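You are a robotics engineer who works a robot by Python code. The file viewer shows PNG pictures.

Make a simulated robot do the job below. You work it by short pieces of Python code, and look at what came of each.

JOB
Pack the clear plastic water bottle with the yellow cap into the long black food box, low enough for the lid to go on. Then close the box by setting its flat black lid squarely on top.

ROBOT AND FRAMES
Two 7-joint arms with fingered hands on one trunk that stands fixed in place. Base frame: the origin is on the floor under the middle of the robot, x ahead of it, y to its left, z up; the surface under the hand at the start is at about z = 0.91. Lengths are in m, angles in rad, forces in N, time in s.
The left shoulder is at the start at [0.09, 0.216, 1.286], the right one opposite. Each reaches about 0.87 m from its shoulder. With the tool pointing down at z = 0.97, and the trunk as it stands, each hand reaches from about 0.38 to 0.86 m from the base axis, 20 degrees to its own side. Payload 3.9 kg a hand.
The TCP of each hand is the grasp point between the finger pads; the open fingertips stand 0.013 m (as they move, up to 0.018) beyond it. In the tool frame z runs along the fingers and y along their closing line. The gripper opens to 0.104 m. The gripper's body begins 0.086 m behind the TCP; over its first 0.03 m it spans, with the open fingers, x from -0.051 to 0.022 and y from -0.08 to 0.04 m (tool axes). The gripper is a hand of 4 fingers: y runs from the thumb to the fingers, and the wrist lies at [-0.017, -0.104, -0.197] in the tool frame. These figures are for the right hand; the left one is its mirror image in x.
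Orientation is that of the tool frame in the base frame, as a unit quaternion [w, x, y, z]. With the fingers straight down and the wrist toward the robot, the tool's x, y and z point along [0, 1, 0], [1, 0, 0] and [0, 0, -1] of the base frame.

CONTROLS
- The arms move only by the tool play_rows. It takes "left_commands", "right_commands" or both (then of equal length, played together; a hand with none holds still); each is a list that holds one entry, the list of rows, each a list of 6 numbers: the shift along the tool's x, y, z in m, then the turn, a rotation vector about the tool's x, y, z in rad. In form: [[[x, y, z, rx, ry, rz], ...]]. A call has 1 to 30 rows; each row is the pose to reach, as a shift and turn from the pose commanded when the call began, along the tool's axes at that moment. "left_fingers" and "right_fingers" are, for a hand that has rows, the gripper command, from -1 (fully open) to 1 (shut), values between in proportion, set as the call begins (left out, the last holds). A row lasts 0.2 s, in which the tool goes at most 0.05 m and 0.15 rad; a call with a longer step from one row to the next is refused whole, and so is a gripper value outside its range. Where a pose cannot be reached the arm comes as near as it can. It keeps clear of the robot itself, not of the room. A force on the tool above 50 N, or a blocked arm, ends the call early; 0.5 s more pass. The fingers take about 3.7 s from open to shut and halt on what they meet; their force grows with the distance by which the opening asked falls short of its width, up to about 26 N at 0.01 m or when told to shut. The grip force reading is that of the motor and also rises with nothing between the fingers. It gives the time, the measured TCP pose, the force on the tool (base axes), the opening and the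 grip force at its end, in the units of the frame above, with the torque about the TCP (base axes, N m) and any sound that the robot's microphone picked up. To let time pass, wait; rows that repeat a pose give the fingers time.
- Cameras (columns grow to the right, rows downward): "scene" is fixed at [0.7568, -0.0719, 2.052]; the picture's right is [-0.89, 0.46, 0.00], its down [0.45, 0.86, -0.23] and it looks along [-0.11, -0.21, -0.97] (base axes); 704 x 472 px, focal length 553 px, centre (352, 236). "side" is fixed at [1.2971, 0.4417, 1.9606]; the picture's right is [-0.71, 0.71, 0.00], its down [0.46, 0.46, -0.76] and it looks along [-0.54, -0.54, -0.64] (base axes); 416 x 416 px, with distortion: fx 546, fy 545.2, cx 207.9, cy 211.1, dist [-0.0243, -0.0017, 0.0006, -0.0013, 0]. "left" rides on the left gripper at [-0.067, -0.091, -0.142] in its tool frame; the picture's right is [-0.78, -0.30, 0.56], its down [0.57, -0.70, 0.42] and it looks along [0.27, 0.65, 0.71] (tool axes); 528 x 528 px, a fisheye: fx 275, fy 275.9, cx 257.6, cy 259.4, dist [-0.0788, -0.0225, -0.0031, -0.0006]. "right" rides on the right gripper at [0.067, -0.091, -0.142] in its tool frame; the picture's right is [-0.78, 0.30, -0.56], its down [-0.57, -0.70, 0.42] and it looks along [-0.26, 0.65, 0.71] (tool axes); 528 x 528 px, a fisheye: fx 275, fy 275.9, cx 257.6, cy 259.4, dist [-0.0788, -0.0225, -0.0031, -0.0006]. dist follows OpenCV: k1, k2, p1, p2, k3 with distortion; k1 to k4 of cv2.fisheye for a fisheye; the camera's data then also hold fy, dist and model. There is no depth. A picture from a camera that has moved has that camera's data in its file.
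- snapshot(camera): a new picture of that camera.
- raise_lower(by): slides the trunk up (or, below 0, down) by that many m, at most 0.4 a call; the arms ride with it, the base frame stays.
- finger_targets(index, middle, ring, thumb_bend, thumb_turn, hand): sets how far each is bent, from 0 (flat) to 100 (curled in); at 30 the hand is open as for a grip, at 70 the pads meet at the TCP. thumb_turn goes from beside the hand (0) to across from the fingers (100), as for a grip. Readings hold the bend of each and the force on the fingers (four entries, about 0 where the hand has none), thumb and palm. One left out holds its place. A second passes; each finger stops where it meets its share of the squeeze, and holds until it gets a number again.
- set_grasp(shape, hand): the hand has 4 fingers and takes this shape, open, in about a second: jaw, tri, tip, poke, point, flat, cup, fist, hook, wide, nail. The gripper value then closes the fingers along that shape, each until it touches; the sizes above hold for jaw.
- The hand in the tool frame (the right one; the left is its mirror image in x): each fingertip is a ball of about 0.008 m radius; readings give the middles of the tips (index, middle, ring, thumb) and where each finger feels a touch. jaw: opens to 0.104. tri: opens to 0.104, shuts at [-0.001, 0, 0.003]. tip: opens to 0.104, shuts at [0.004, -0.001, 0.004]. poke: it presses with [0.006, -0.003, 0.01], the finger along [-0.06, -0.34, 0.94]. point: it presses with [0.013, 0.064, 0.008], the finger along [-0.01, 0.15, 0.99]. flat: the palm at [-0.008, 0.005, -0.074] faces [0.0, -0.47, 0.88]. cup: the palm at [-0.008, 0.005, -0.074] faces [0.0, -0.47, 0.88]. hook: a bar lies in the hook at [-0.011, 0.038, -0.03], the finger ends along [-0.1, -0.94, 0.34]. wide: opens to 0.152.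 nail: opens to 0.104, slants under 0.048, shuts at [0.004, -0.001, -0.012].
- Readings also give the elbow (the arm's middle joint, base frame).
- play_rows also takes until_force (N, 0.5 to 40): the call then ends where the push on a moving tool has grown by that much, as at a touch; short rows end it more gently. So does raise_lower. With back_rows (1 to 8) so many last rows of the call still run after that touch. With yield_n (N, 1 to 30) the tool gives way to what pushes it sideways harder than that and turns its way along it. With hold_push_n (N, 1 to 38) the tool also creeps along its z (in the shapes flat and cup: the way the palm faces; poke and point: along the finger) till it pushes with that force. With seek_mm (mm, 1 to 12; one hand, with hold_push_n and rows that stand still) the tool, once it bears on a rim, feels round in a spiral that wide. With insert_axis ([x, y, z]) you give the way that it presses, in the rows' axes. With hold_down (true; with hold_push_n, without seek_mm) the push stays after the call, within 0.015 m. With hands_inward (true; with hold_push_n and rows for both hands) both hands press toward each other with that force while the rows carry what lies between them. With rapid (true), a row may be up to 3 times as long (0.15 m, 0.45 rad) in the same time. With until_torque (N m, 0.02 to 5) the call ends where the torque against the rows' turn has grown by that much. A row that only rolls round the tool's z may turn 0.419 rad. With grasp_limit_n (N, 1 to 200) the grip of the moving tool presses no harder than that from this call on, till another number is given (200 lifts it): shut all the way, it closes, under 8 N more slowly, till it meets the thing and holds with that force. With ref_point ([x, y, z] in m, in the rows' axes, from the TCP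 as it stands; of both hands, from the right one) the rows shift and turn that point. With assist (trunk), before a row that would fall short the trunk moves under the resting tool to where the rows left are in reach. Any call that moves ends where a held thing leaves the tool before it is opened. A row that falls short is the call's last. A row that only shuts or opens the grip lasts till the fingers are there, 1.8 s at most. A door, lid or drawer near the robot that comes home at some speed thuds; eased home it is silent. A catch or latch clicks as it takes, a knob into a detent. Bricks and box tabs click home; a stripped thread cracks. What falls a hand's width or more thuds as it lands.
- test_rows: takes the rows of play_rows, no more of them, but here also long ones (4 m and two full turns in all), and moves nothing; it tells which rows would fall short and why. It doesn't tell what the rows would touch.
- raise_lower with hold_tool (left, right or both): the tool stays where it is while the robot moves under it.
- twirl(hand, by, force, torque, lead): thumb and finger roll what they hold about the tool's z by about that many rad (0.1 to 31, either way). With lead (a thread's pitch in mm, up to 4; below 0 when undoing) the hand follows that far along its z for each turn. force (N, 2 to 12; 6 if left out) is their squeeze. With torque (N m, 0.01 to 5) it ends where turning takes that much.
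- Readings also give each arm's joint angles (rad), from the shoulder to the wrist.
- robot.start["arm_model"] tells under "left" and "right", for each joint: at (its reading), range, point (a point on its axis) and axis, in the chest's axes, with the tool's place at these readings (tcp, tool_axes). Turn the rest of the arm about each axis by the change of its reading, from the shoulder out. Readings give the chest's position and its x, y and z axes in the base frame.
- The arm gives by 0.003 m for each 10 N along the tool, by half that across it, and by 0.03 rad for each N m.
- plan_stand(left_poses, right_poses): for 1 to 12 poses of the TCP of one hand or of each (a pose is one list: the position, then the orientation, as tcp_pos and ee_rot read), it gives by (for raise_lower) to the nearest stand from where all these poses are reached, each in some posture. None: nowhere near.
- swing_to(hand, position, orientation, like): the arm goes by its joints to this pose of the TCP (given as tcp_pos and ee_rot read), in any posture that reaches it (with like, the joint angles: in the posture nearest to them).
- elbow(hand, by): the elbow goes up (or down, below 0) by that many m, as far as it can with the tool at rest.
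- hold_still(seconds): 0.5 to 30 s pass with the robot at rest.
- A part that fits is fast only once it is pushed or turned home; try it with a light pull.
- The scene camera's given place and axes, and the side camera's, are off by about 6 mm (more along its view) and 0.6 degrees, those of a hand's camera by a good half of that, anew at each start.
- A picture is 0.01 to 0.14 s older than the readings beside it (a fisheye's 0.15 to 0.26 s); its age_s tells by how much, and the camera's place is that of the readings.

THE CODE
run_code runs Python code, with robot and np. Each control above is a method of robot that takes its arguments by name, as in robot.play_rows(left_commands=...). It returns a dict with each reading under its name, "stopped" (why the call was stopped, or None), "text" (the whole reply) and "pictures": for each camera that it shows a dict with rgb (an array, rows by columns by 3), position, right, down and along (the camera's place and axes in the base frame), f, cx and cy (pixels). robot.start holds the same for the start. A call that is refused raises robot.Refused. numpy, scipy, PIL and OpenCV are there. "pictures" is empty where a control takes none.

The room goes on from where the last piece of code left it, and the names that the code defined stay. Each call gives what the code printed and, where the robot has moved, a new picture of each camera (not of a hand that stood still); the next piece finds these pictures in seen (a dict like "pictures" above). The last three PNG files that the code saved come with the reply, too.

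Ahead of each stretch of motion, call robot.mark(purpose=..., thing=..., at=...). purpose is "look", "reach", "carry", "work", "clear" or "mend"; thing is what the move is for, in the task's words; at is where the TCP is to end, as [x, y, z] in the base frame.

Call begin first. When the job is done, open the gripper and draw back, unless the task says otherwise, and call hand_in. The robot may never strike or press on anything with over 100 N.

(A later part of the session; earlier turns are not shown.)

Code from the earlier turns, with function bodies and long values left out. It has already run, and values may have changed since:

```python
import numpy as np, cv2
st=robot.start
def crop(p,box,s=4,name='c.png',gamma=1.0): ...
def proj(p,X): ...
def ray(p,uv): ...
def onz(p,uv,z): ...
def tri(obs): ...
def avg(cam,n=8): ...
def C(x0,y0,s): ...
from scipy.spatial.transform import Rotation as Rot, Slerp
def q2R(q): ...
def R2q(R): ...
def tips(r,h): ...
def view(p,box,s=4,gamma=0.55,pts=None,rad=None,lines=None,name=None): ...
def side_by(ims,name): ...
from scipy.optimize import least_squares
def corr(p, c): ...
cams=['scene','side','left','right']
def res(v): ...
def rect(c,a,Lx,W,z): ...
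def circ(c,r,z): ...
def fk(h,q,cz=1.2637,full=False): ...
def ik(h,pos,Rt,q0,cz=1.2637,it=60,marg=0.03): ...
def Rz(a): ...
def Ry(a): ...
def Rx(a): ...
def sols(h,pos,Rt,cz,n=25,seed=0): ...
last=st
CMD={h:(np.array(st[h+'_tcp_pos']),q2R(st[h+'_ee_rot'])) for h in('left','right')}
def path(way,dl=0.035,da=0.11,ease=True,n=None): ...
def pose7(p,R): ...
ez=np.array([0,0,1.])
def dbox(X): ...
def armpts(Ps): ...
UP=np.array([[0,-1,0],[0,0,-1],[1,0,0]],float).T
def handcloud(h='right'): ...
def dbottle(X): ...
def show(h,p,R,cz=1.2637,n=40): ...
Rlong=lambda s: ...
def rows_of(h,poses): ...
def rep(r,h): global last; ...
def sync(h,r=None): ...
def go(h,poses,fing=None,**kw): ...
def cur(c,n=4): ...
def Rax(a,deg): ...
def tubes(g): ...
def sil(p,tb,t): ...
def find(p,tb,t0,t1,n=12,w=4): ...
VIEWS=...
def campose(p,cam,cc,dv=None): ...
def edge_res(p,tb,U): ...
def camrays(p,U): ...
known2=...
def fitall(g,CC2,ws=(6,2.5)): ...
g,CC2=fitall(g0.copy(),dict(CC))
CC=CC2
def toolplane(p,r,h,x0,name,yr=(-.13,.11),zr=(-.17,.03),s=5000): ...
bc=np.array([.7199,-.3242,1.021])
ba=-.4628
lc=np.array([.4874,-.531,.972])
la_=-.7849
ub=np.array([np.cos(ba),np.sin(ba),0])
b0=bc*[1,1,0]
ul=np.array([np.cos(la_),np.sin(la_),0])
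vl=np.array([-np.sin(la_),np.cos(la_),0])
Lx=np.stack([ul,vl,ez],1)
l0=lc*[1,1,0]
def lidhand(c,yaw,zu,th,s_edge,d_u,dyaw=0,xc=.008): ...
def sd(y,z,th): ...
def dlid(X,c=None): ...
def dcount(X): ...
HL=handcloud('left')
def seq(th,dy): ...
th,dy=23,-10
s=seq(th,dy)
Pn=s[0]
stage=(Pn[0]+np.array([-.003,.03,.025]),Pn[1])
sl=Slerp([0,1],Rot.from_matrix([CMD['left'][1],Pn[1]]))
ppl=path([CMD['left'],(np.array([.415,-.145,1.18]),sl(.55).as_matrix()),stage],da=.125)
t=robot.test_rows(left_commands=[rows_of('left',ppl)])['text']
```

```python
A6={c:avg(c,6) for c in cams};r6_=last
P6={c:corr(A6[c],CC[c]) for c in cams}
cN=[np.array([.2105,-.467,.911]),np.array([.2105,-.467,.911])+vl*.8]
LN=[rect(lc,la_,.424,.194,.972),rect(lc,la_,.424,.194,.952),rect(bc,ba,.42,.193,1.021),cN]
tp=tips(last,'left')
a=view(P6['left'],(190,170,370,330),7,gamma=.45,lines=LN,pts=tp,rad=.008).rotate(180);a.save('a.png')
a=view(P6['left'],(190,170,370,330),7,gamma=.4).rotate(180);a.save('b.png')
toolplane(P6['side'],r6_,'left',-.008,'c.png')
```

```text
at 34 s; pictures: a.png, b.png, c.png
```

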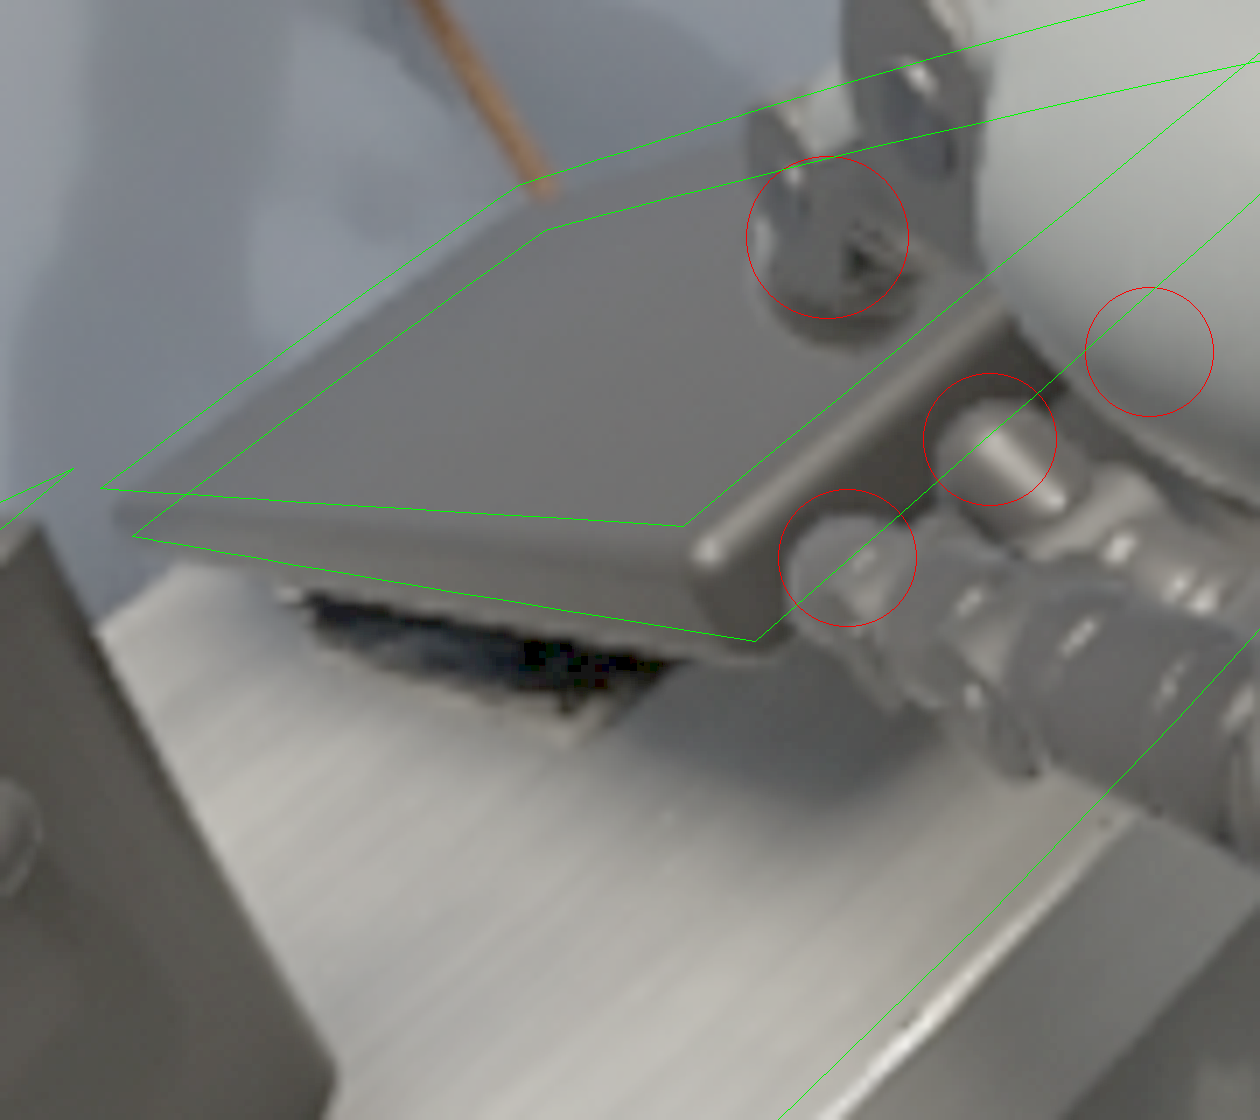

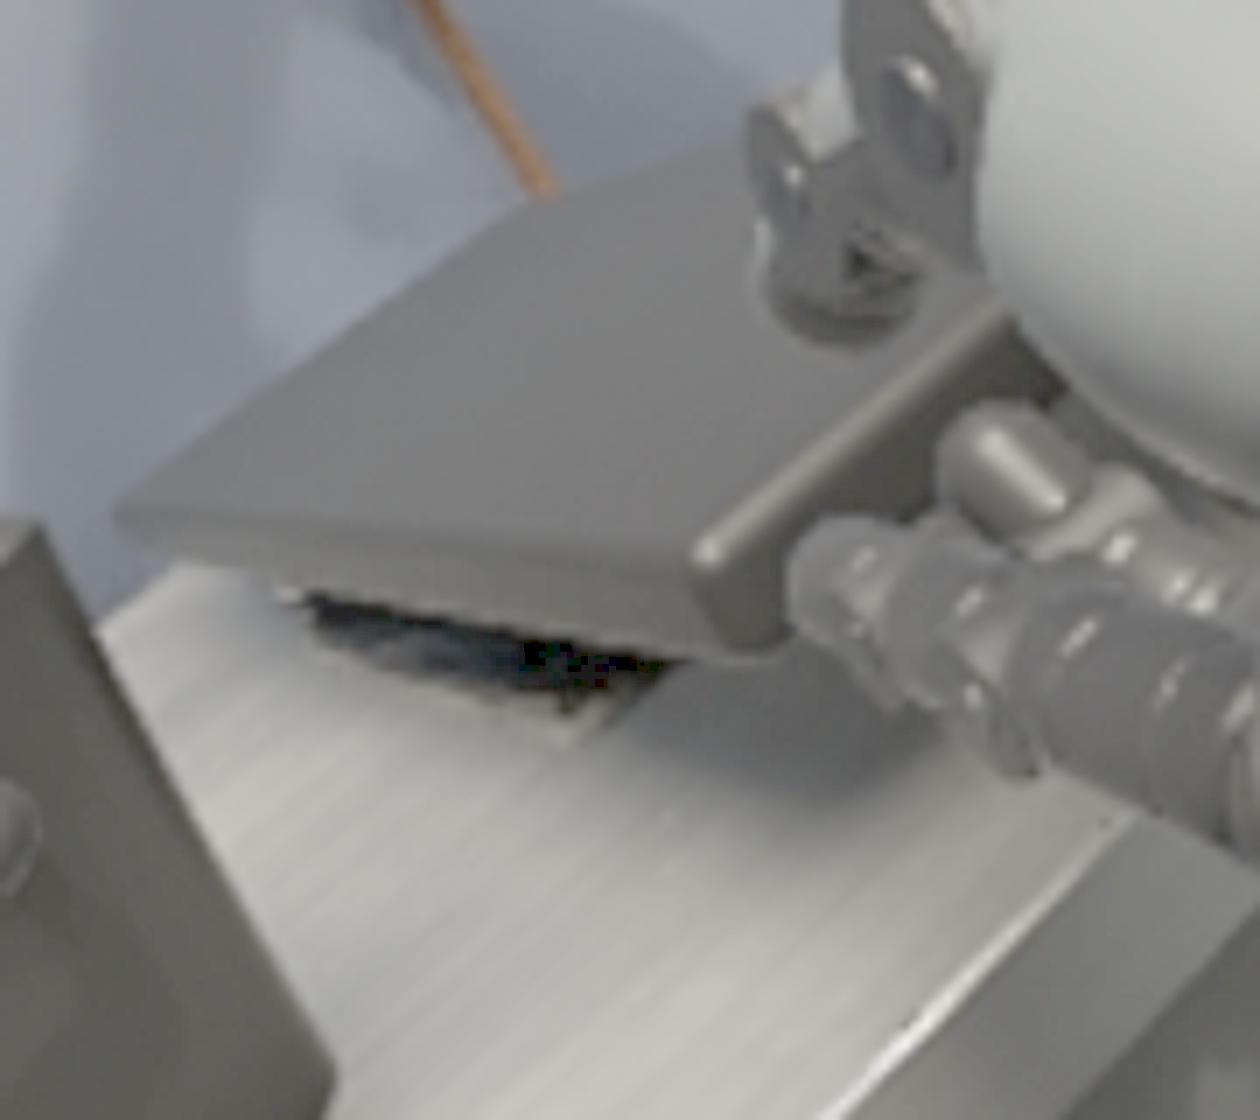

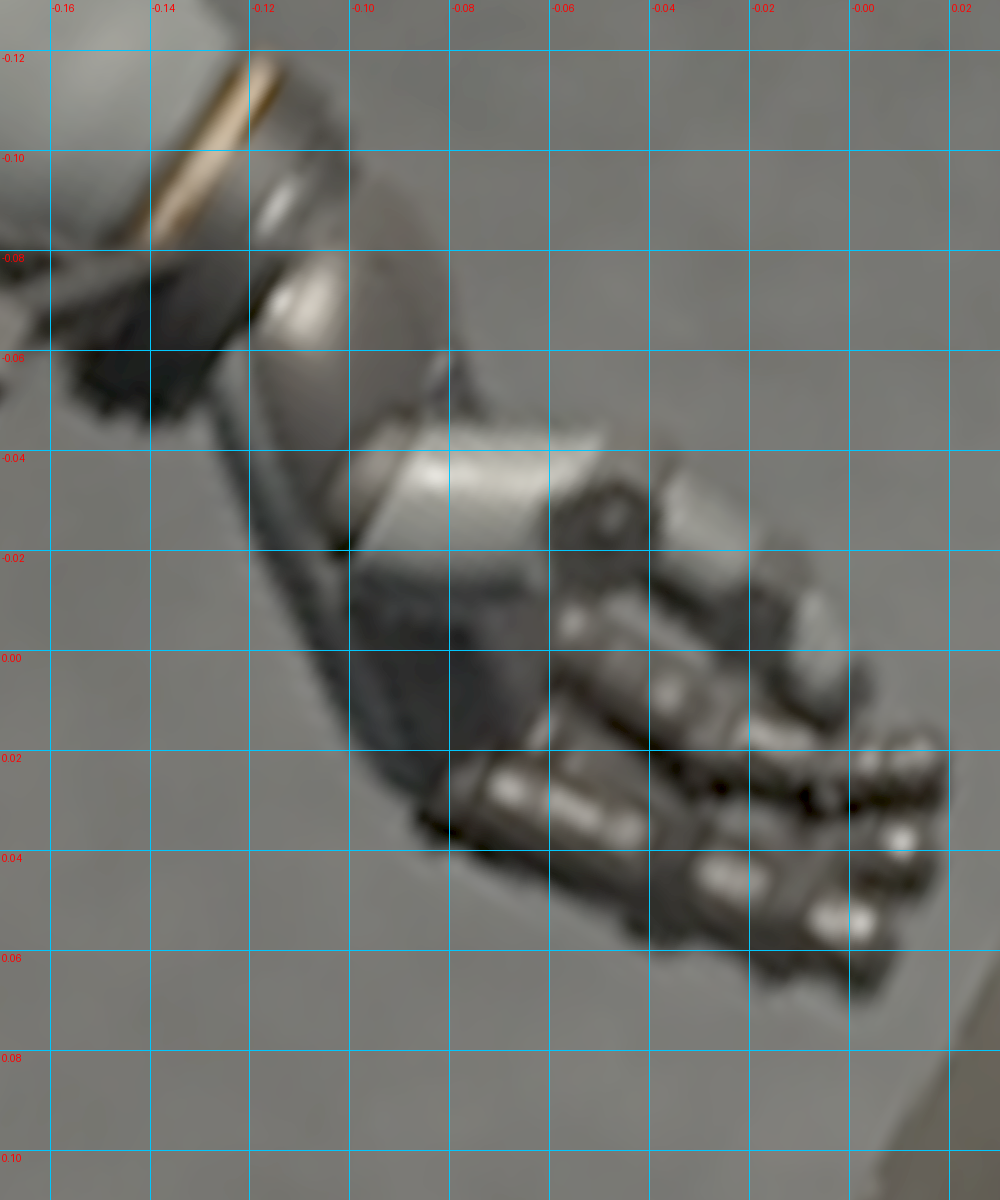

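```python
l6=lambda X,Y:C(190,170,7)(1260-X,1120-Y)
ft=np.array(r6_['left_fingertips']);tp0=np.array(st['left_tcp_pos'])+ft@q2R(st['left_ee_rot']).T
known2+=[('left',tp0[0],l6(850,582),1),('left',tp0[1],l6(1000,463),1),('left',tp0[3],l6(842,272),1.2)]
VIEWS.append(('left',A6['left'],[('tF',.1,.9),('uL',.75,.95),('uL',.1,.4),('cN',.24,.5),('bR',.1,.7),('bF',.15,.85)]))
g,CC2=fitall(g.copy(),dict(CC),ws=(6,2.5,2))
P6={c:corr(A6[c],CC2[c]) for c in cams}
cN=[g[[14,15,17]],g[[14,15,17]]+vl*.8]
LN=[rect(g[7:9],g[9],2*g[10],2*g[11],g[12]),rect(g[7:9],g[9],2*g[10],2*g[11],g[13]),rect(g[:2],g[2],2*g[3],2*g[4],g[5]),cN]
view(P6['left'],(180,70,490,330),4,gamma=.45,lines=LN,pts=tp,rad=.0075).rotate(180).save('a.png')
print((onz(P6['left'],l6(570,745),g[17])-l0)@Lx)
```

```text
135.99697792693868 [ 0.7209 -0.3248 -0.4627  0.2096  0.0973  1.0218  0.0103  0.4878 -0.5312 -0.7878  0.2126  0.0972  0.9709  0.9483  0.2106 -0.4669 -0.7858  0.9087] {'scene': array([-0.0028,  0.0046, -0.0092, -0.0066, -0.0012,  0.0032]), 'side': array([ 0.0017, -0.0021,  0.0071, -0.0024, -0.0001,  0.0019]), 'left': array([ 0.0023, -0.0024, -0.0067, -0.0006,  0.0036, -0.0021]), 'right': array([ 0.0001,  0.0061, -0.0058, -0.0025,  0.0113,  0.0017])}
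117.00817936549221 [ 0.7208 -0.3249 -0.463   0.2098  0.0973  1.0218  0.0109  0.4876 -0.5316 -0.7878  0.2128  0.0973  0.9707  0.948   0.21   -0.4673 -0.7861  0.9078] {'scene': array([-0.0027,  0.005 , -0.0096, -0.0062, -0.0014,  0.0035]), 'side': array([ 0.0019, -0.0022,  0.0069, -0.0025, -0.0003,  0.002 ]), 'left': array([ 0.0023, -0.0022, -0.0065, -0.0001,  0.0039, -0.0022]), 'right': array([ 0.0004,  0.0063, -0.0061, -0.0028,  0.0113,  0.0015])}
113.66633148379827 [ 0.7209 -0.3249 -0.463   0.2099  0.0973  1.0217  0.0106  0.4876 -0.5315 -0.7877  0.2127  0.0973  0.9708  0.948   0.21   -0.4674 -0.786   0.9077] {'scene': array([-0.0027,  0.0052, -0.0094, -0.0059, -0.0014,  0.0034]), 'side': array([ 0.0018, -0.0023,  0.0067, -0.0026, -0.0003,  0.0021]), 'left': array([ 0.0022, -0.0022, -0.0064, -0.0001,  0.0041, -0.0023]), 'right': array([ 0.0004,  0.0063, -0.0061, -0.0028,  0.0113,  0.0015])}
[0.0007 0.0007 0.0026 0.0006 0.0005 0.0012 0.0027 0.001  0.001  0.0024 0.0005 0.0004 0.0013 0.0018 0.0017 0.0018 0.0022 0.0012]
[(0, 'bF', 0.3), (0, 'bF', 0.3), (0, 'bN', 1.0), (0, 'bN', 1.0), (0, 'bR', 0.3), (0, 'tR', -0.6), (0, 'tR', -0.3), (0, 'tF', -0.2), (0, 'tN', -0.2), (0, 'uL', -0.3), (0, 'uL', -0.3), (0, 'cN', 0.1), (1, 'bF', -0.1), (1, 'bR', -1.4), (1, 'bN', -1.2), (1, 'tR', 0.0), (1, 'tF', 0.1), (1, 'tN', 0.0), (1, 'uL', -0.9), (1, 'cN', 0.5), (2, 'bF', -0.3), (2, 'bR', -0.2), (2, 'bL', -0.4), (2, 'uL', 1.6), (2, 'cN', -0.7), (3, 'bF', -0.4), (3, 'bL', 0.9), (3, 'tL', -0.3), (3, 'tN', 0.1), (3, 'tR', 0.6), (3, 'cN', -0.3), (4, 'bL', -0.9), (4, 'tL', 0.4), (4, 'tN', 0.1), (4, 'tR', -0.0), (4, 'tF', 0.1), (4, 'cN', 0.8), (5, 'bF', -0.0), (5, 'bR', 0.0), (6, 'bF', 0.2), (6, 'bR', 0.3), (7, 'bL', 0.0), (7, 'bR', -0.0), (7, 'bN', -0.5), (8, 'tF', -0.1), (8, 'uL', 0.1), (8, 'uL',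 0.4), (8, 'cN', 0.5), (8, 'bR', 0.7), (8, 'bF', -0.2)]
[-0.085   0.0927  0.9077]
at 34 s; pictures: a.png
```

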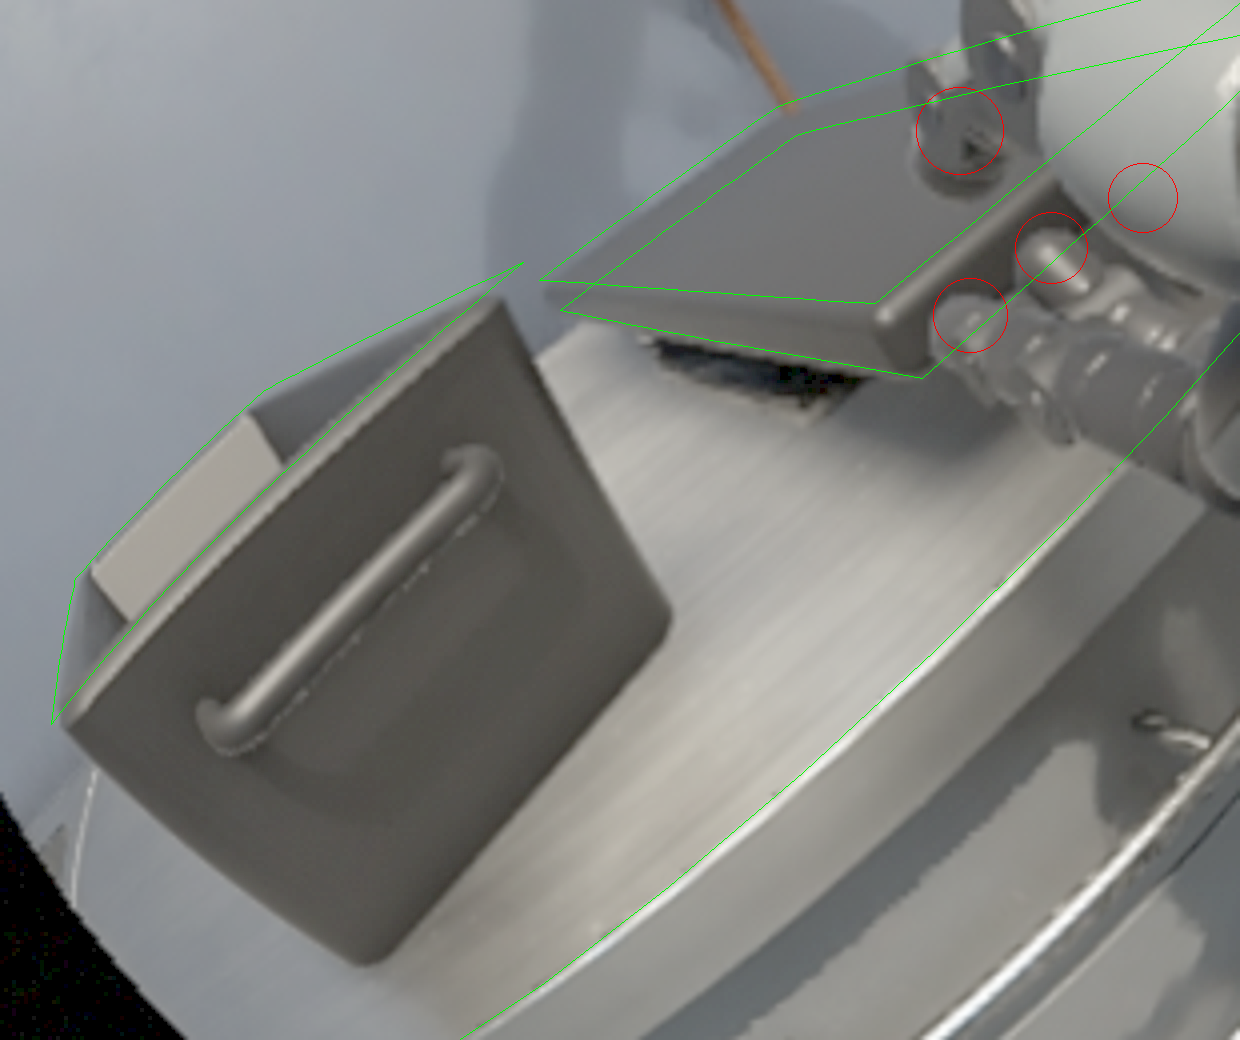

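```python
CC=CC2
lc=np.array([.4876,-.5313,.9705]);bc=np.array([.7204,-.3246,1.021]);l0=lc*[1,1,0];b0=bc*[1,1,0]
r=robot.finger_targets(index=22,middle=22,ring=22,hand='left');rep(r,'left')
ft=np.array(r['left_fingertips'])
for th in(28,30,32,34):
    print(th,'tips',[np.round(sd(y,z,th),4) for x,y,z in ft],'MCP',np.round(sd(.031,-.082,th),4))
```

```text
stopped: None
time_s: 34.4
left_tcp_pos: [0.3512, -0.2636, 1.0253]
left_ee_rot: [-0.25, 0.163, -0.525, 0.797]
left_ft_force: [-0.4, 1.0, 0.1]
left_mean force: [-0.13, 0.19, -0.04]
left_ft_torque: [0.0, 0.02, 0.02]
left_width: 0.0391
left_grip_force: 0.1
left_shape: fingers
left_bend: [24.0, 22.0, 22.0, 83.0, 100.0]
left_finger forces: [0.1, 0.0, 0.0, 0.0, 0.0, 0.0]
left_fingertips: [[-0.0126, 0.0666, -0.0003], [0.0109, 0.0732, -0.0001], [0.0359, 0.0707, -0.0038], [-0.0051, 0.0129, -0.0068]]
left_joint angles: [1.724, 0.038, -2.175, 1.899, -0.335, -1.248, -0.702]
left_elbow: [0.3632, 0.1134, 1.2785]
trunk travel left (down, up): [-0.712, 0.228]
chest position: [0.0007, 0.0005, 1.2603]
chest axes: [[1.0, 0.0, -0.0001], [0.0, 1.0, 0.0002], [0.0001, -0.0002, 1.0]]
28 tips [array([0.031 , 0.0589]), array([0.0343, 0.0647]), array([0.0298, 0.0642]), array([0.0001, 0.0146])] MCP [-0.0578  0.0659]
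30 tips [array([0.033 , 0.0578]), array([0.0365, 0.0634]), array([0.0321, 0.0631]), array([0.0006, 0.0146])] MCP [-0.0555  0.0678]
32 tips [array([0.035 , 0.0566]), array([0.0387, 0.0621]), array([0.0342, 0.062 ]), array([0.0011, 0.0145])] MCP [-0.0531  0.0697]
34 tips [array([0.037 , 0.0554]), array([0.0409, 0.0607]), array([0.0364, 0.0607]), array([0.0016, 0.0145])] MCP [-0.0506  0.0716]
at 34 s; pictures: scene, left, side
```

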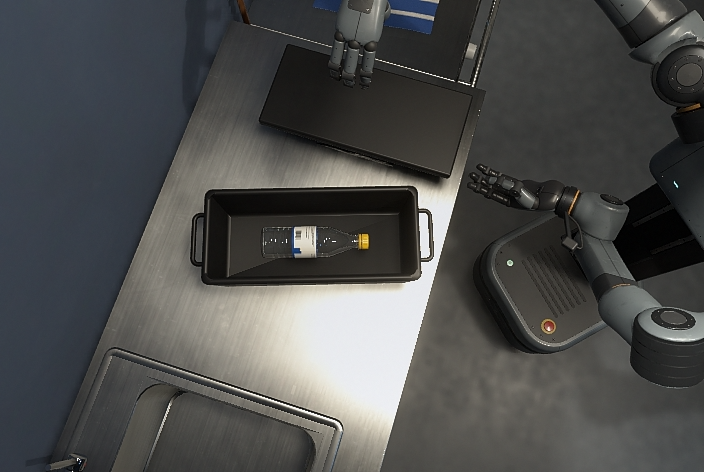

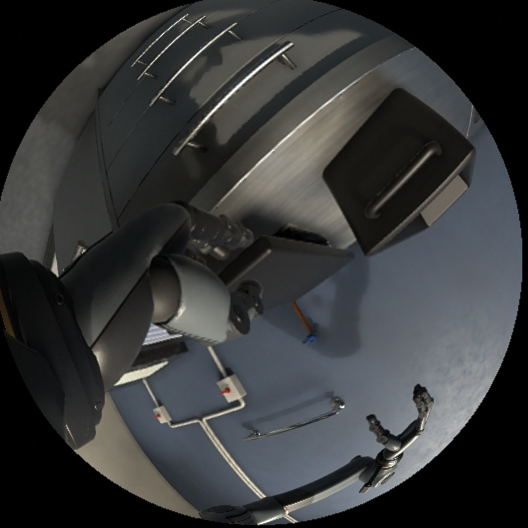

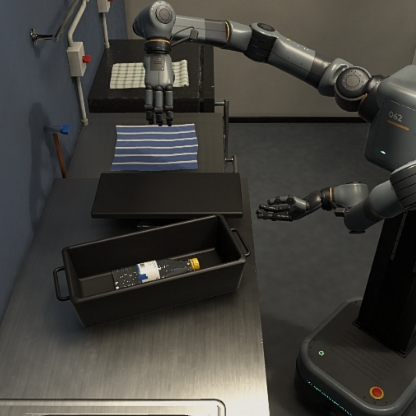

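```python
dy=-10;f_=Rz(-45+dy)[:,0];xc=.014
E=l0-f_*.2125/np.cos(np.radians(dy))   # where the hand's line meets the lid's near edge
PIP=np.array([xc,.067,-.044])
def ins(sp,th,z=.9225):
    R=Rz(-45+dy)@Ry(-th)@UP
    return E+f_*sp+ez*z-R@PIP,R
w1=ins(-.082,21,.928);w2=ins(-.062,21);w3=ins(-.040,21.5);w4=ins(-.008,25.5);w5=ins(.031,26.5)
for w_ in(w1,w2,w3,w4,w5): print(((w_[0]+ft@w_[1].T-l0)@Lx+[.2125,0,0]).round(4).tolist(),w_[0])
ppa=path([CMD['left'],w1,w2,w3],dl=.013)
for p,R in ppa: print(((p+np.vstack([ft[:2],PIP])@R.T-l0)@Lx+[.2125,0,0])[:,[0,2]].round(4).tolist())
ppb=path([w3,w4,w5],dl=.005,ease=False)
t=robot.test_rows(left_commands=[rows_of('left',ppa+ppb)])['text'];print(len(ppa),len(ppb),t)
if t.startswith('every row'):
    robot.mark(purpose='reach',thing='flat black lid',at=[float(x) for x in w5[0]])
    r=go('left',ppa)
    p=cur('left');view(p,(190,170,370,330),7,gamma=.45,lines=LN).rotate(180).save('a.png')
```

```text
[[-0.0361, 0.071, 0.944], [-0.0376, 0.0474, 0.9379], [-0.0463, 0.0235, 0.939], [-0.0623, 0.068, 0.9918]] [ 0.3381 -0.2933  1.0063]
[[-0.0164, 0.0675, 0.9385], [-0.0179, 0.0439, 0.9324], [-0.0266, 0.02, 0.9335], [-0.0426, 0.0645, 0.9863]] [ 0.3495 -0.3097  1.0008]
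[[0.0052, 0.0637, 0.9389], [0.0036, 0.0401, 0.9328], [-0.005, 0.0162, 0.9338], [-0.0215, 0.0608, 0.9865]] [ 0.3618 -0.3272  1.001 ]
[[0.0354, 0.0583, 0.9417], [0.0343, 0.0347, 0.9358], [0.0256, 0.0108, 0.9365], [0.0056, 0.056, 0.9873]] [ 0.3769 -0.3489  1.0019]
[[0.0735, 0.0516, 0.9424], [0.0725, 0.0279, 0.9365], [0.0638, 0.0041, 0.9371], [0.0429, 0.0494, 0.9875]] [ 0.3985 -0.3797  1.0021]
[[-0.0448, 0.9621], [-0.0462, 0.9561], [-0.0889, 0.9448]]
[[-0.0446, 0.9579], [-0.046, 0.9519], [-0.0889, 0.9409]]
[[-0.0433, 0.9519], [-0.0448, 0.9459], [-0.0877, 0.9354]]
[[-0.0389, 0.9459], [-0.0404, 0.9399], [-0.0835, 0.9298]]
[[-0.0297, 0.9413], [-0.0313, 0.9352], [-0.0744, 0.9253]]
[[-0.0186, 0.9388], [-0.0202, 0.9327], [-0.0633, 0.9228]]
[[-0.0071, 0.9382], [-0.0087, 0.9321], [-0.0517, 0.922]]
[[0.0012, 0.9386], [-0.0004, 0.9325], [-0.0434, 0.9223]]
[[0.0052, 0.9389], [0.0036, 0.9328], [-0.0394, 0.9225]]
9 13 every row is in reach
left fingertips at the last pose, as now bent (base frame): [[0.426, -0.396, 0.942], [0.409, -0.413, 0.937], [0.385, -0.423, 0.936], [0.402, -0.376, 0.987]]
stopped: None
time_s: 36.6
left_tcp_pos: [0.3624, -0.3269, 0.9982]
left_ee_rot: [-0.248, 0.169, -0.539, 0.787]
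left_ft_force: [0.0, 0.3, -0.1]
left_ft_torque: [0.01, 0.0, 0.01]
left_width: 0.0392
left_grip_force: 0.1
left_shape: fingers
left_bend: [24.0, 22.0, 22.0, 82.0, 100.0]
left_finger forces: [0.0, 0.1, 0.0, 0.0, 0.1, 0.1]
left_fingertips: [[-0.0126, 0.0666, -0.0003], [0.0109, 0.0732, -0.0001], [0.0359, 0.0707, -0.0038], [-0.0051, 0.0129, -0.0068]]
left_joint angles: [1.438, -0.033, -2.026, 1.621, -0.361, -1.065, -0.955]
left_elbow: [0.3521, 0.1171, 1.1957]
left joints allow a turn about the tool's z of: [0.349, -0.698]
trunk travel left (down, up): [-0.712, 0.228]
chest position: [0.0004, 0.0, 1.2598]
chest axes: [[1.0, 0.0, -0.0001], [0.0, 1.0, 0.0], [0.0001, 0.0, 1.0]]
err [ 0.0006  0.0003 -0.0028] [ 0.0049  0.0018 -0.0012]
at 37 s; pictures: scene, left, side, a.png
```

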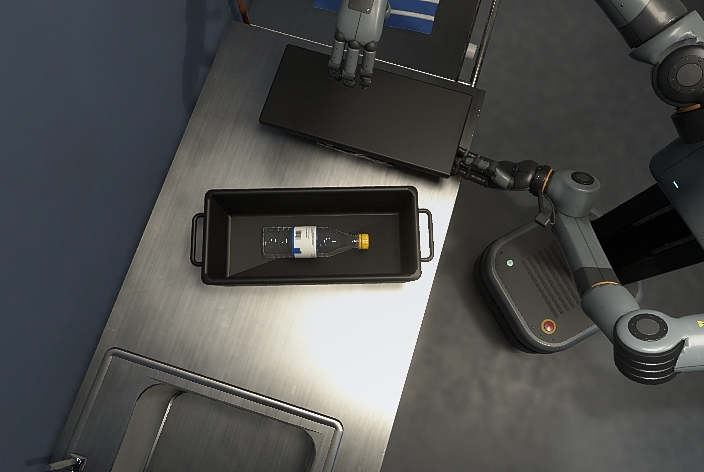

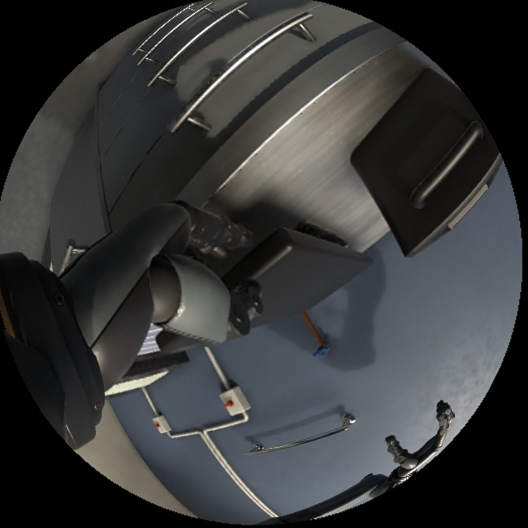

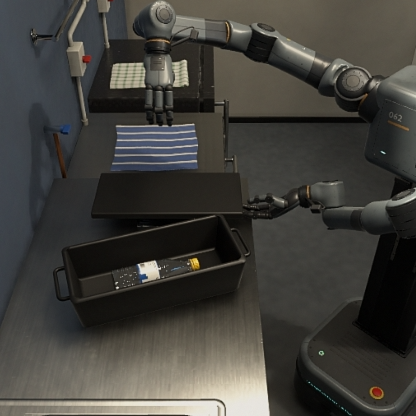

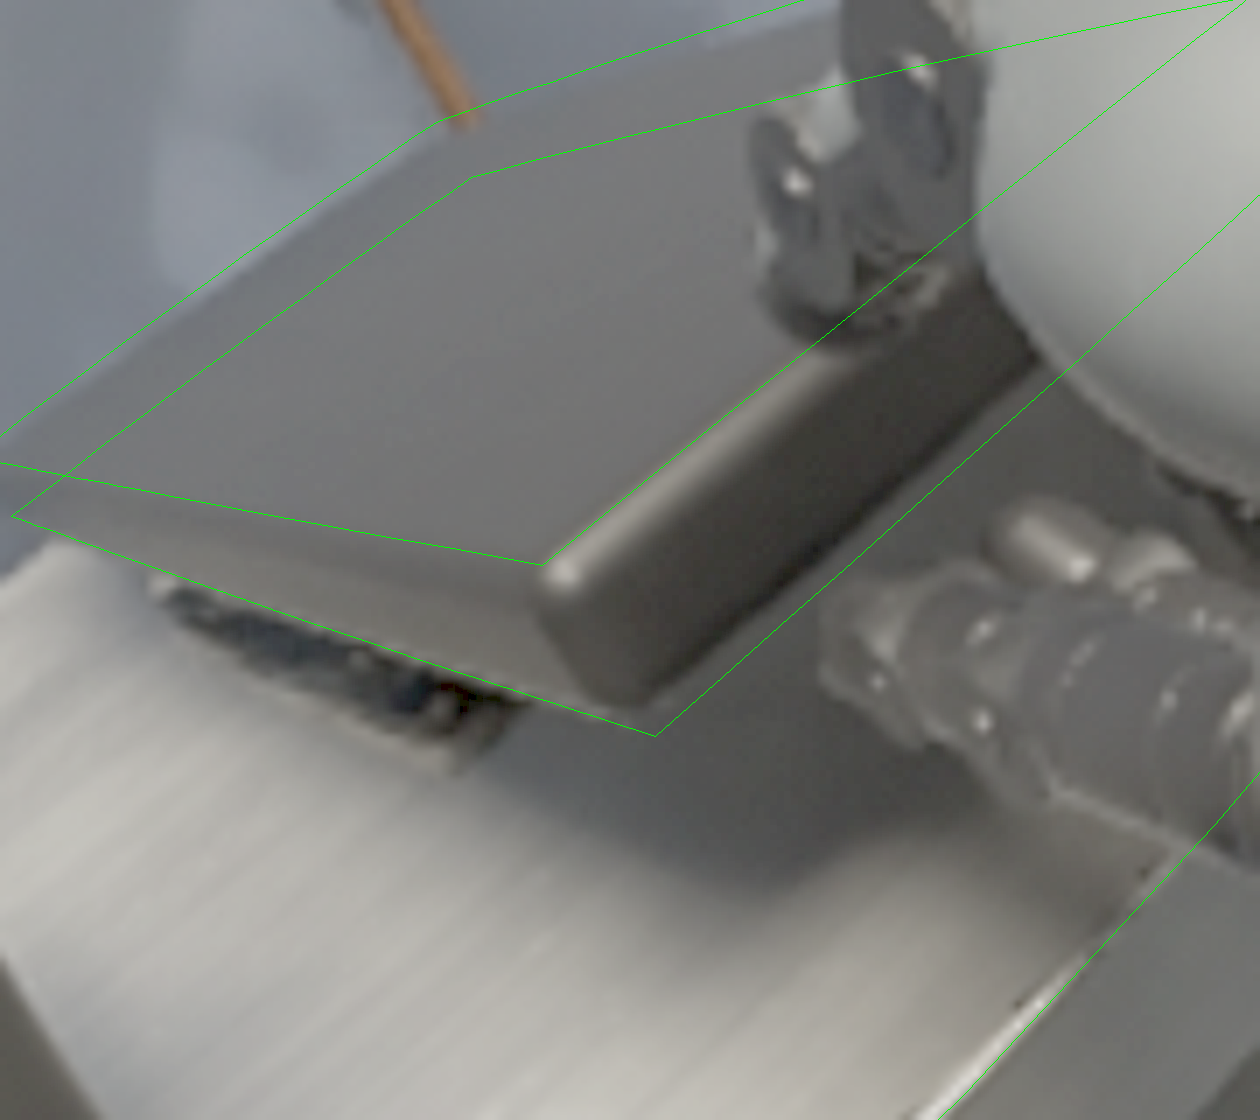

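```python
w4=ins(-.008,25.5,.925);w5=ins(.031,26.5,.925)
ppb=path([CMD['left'],ins(-.032,22.3,.9245),w4,w5],dl=.005,ease=False)
r=go('left',ppb,until_force=4,grasp_limit_n=20)
p=cur('left');view(p,(150,170,400,340),5,gamma=.45,lines=LN).rotate(180).save('a.png')
print((tips(last,'left')-l0)@Lx)
```

```text
stopped: None
time_s: 39.9
left_tcp_pos: [0.3984, -0.3785, 1.0045]
left_ee_rot: [-0.258, 0.158, -0.504, 0.809]
left_ft_force: [-0.4, 0.0, -1.4]
left_ft_torque: [0.05, 0.03, 0.02]
left_width: 0.0414
left_grip_force: 0.1
left_shape: fingers
left_bend: [23.0, 23.0, 22.0, 82.0, 100.0]
left_finger forces: [0.7, 0.1, 0.1, 0.1, 0.0, 0.0]
left_fingertips: [[-0.0134, 0.069, -0.0002], [0.0114, 0.0718, 0.0019], [0.0359, 0.0707, -0.0038], [-0.0051, 0.0129, -0.0068]]
left_touch: [[-0.0148, 0.0627, 0.0037], -, -, -]
left_joint angles: [1.038, -0.112, -1.758, 1.271, -0.656, -0.799, -1.206]
left_elbow: [0.303, 0.1256, 1.0985]
left joints allow a turn about the tool's z of: [0.349, -0.524]
trunk travel left (down, up): [-0.712, 0.228]
chest position: [0.0005, -0.0003, 1.2597]
chest axes: [[1.0, 0.0, -0.0002], [0.0, 1.0, 0.0002], [0.0002, -0.0002, 1.0]]
err [-0.0001  0.0012 -0.0001] [ 0.0063 -0.001   0.0038]
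[[-0.1389  0.0534  0.9426]
 [-0.14    0.0284  0.9409]
 [-0.1497  0.0052  0.9392]
 [-0.1706  0.0502  0.9899]]
at 40 s; pictures: scene, left, side, a.png
```

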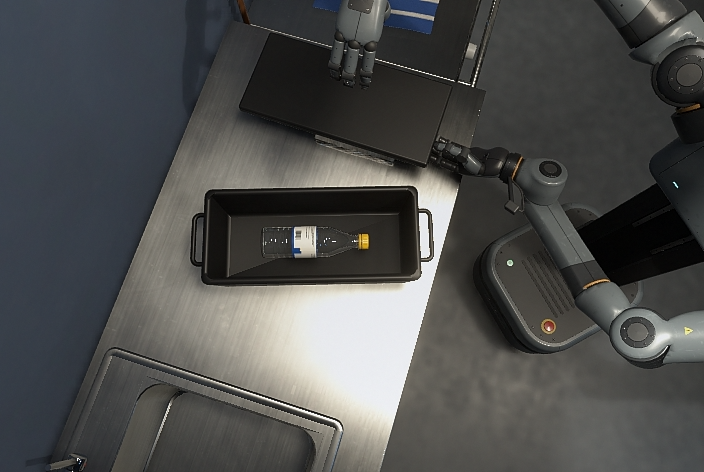

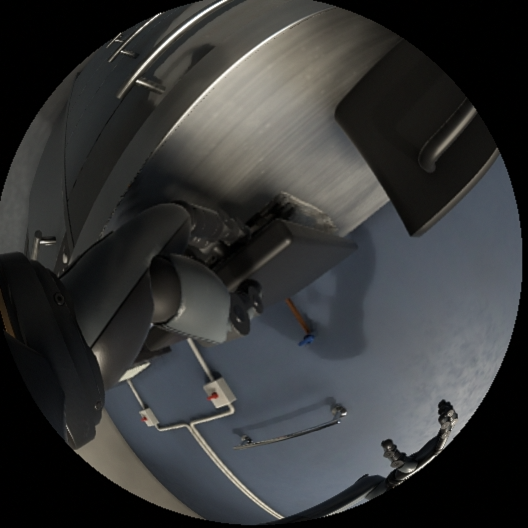

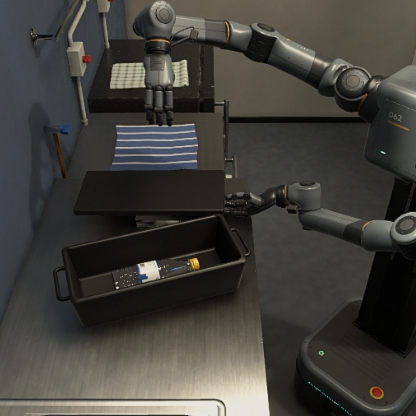

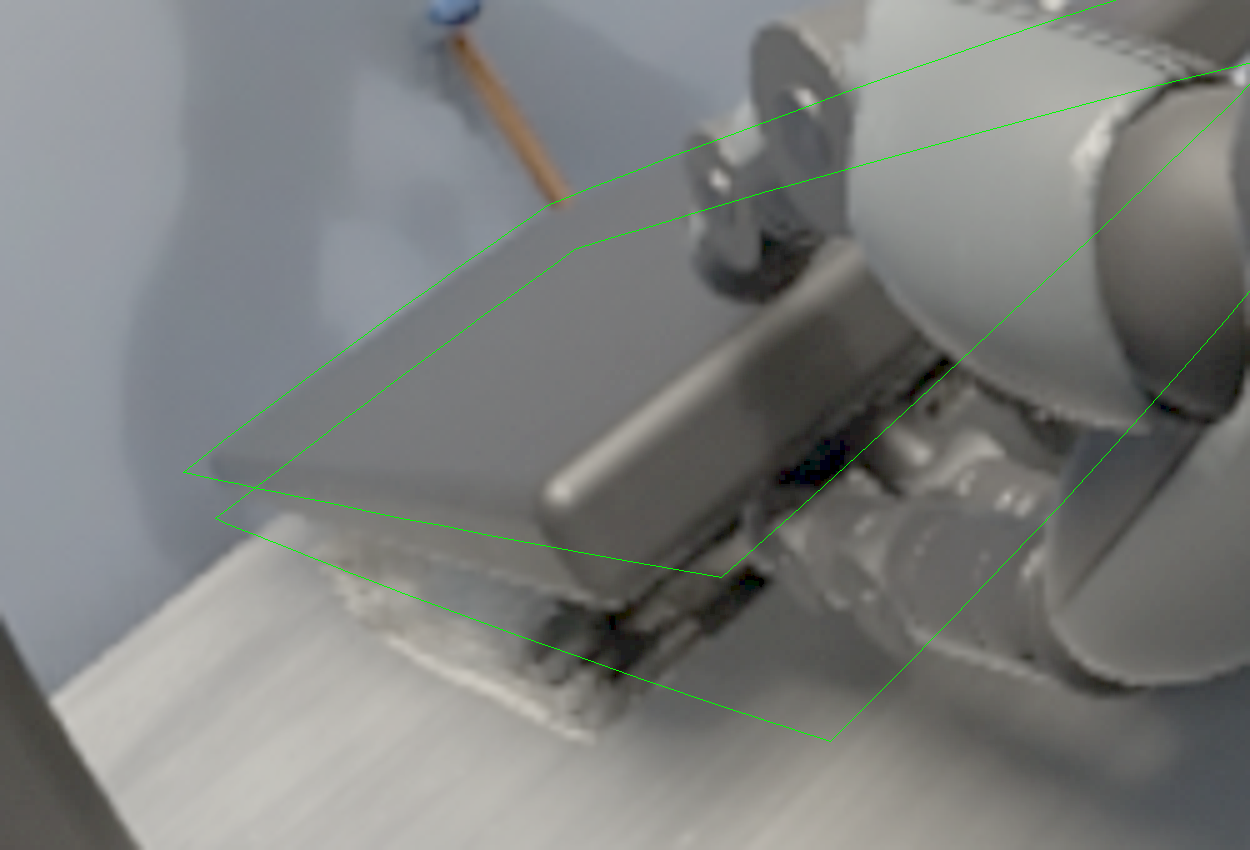

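```python
A7={c:avg(c,10) for c in cams};r7_=last
P7={c:corr(A7[c],CC[c]) for c in cams}
HLn,HWd,TH=.2126,.0972,.021
def lidtubes(c,R):
    u,v,w=R.T;o={}
    for n,z in(('t',-.003),('u',-TH+.003)):
        cc=c+w*z;hl=HLn-.003;hw=HWd-.003
        o[n+'F']=(cc+u*hl-v*hw,cc+u*hl+v*hw,.003,u);o[n+'N']=(cc-u*hl-v*hw,cc-u*hl+v*hw,.003,-u)
        o[n+'L']=(cc-u*hl+v*hw,cc+u*hl+v*hw,.003,v);o[n+'R']=(cc-u*hl-v*hw,cc+u*hl-v*hw,.003,-v)
    return o
def lidR(x): return Rz(x[3])@Ry(x[4])@Rx(x[5])
def lidlines(x):
    R=lidR(x);return [[x[:3]+R@np.array([i*HLn,j*HWd,z]) for i,j in[(1,1),(1,-1),(-1,-1),(-1,1),(1,1)]] for z in(0,-TH)]
def fitlid(x,views,ws=(5,3,2)):
    x=np.array(x,float)
    for wv in ws:
        TB=lidtubes(x[:3],lidR(x));OB=[]
        for p,es in views:
            for n,t0,t1 in es:
                U=find(p,TB[n],t0,t1,max(4,int(12*(t1-t0))),wv)
                if len(U):OB.append((p,n,camrays(p,U)))
        def rs(x):
            TB=lidtubes(x[:3],lidR(x));return np.concatenate([edge_res(p,TB[n],Dd) for p,n,Dd in OB])
        o=least_squares(rs,x,loss='cauchy',f_scale=1.,x_scale=[.001]*3+[.3]*3);x=o.x
    TB=lidtubes(x[:3],lidR(x))
    print(x,[(n,len(Dd),round(float(np.median(edge_res(p,TB[n],Dd))),1)) for p,n,Dd in OB])
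    return x
cs_=[onz(P7['scene'],uv,z) for uv,z in[((268,32),.968),((238,108),.968),((427,163),.978),((453,81),.978)]]
c_=np.mean(cs_,0);d_=cs_[0]+cs_[1]-cs_[2]-cs_[3];x7=[*c_,np.degrees(np.arctan2(d_[1],d_[0])),1.3,0];print(x7)
x7=fitlid(x7,[(P7['scene'],[('tR',.05,.25),('tR',.7,.95),('tF',.1,.9),('tN',.1,.5),('uL',.03,.12),('uL',.7,.95)]),(P7['side'],[('tR',.05,.95),('tF',.1,.9),('tN',.1,.5),('uL',.85,.98)]),(P7['right'],[('tL',.03,.5),('tN',.1,.4),('tR',.03,.97),('tF',.1,.9)]),(P7['left'],[('tF',.1,.9)])])
print((x7[:3]-l0)@Lx)
view(P7['left'],(200,180,330,290),9,gamma=.4).rotate(180).save('a.png')
view(P7['left'],(190,170,370,330),7,gamma=.45,lines=lidlines(x7),pts=tips(last,'left'),rad=.0075).rotate(180).save('b.png')
side_by([view(P7['scene'],(225,20,500,200),3,lines=lidlines(x7)),view(P7['side'],(60,150,270,250),4,lines=lidlines(x7))],'c.png')
```

```text
[np.float64(0.5141775453024756), np.float64(-0.5764868575251827), np.float64(0.9729999999999999), np.float64(-45.28763920316143), 1.3, 0]
[  0.5144  -0.5767   0.9717 -47.1041   1.7287   0.172 ] [('tR', 4, -0.2), ('tR', 4, 0.9), ('tF', 9, -0.2), ('tN', 4, -0.7), ('uL', 4, -0.2), ('uL', 4, 0.8), ('tR', 10, -0.0), ('tF', 9, 0.1), ('tN', 4, 0.8), ('uL', 4, -0.6), ('tL', 5, -0.1), ('tN', 4, 0.2), ('tR', 11, -0.1), ('tF', 9, 0.4), ('tF', 9, -0.3)]
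[ 0.0511 -0.0131  0.9717]
at 40 s; pictures: a.png, b.png, c.png
```

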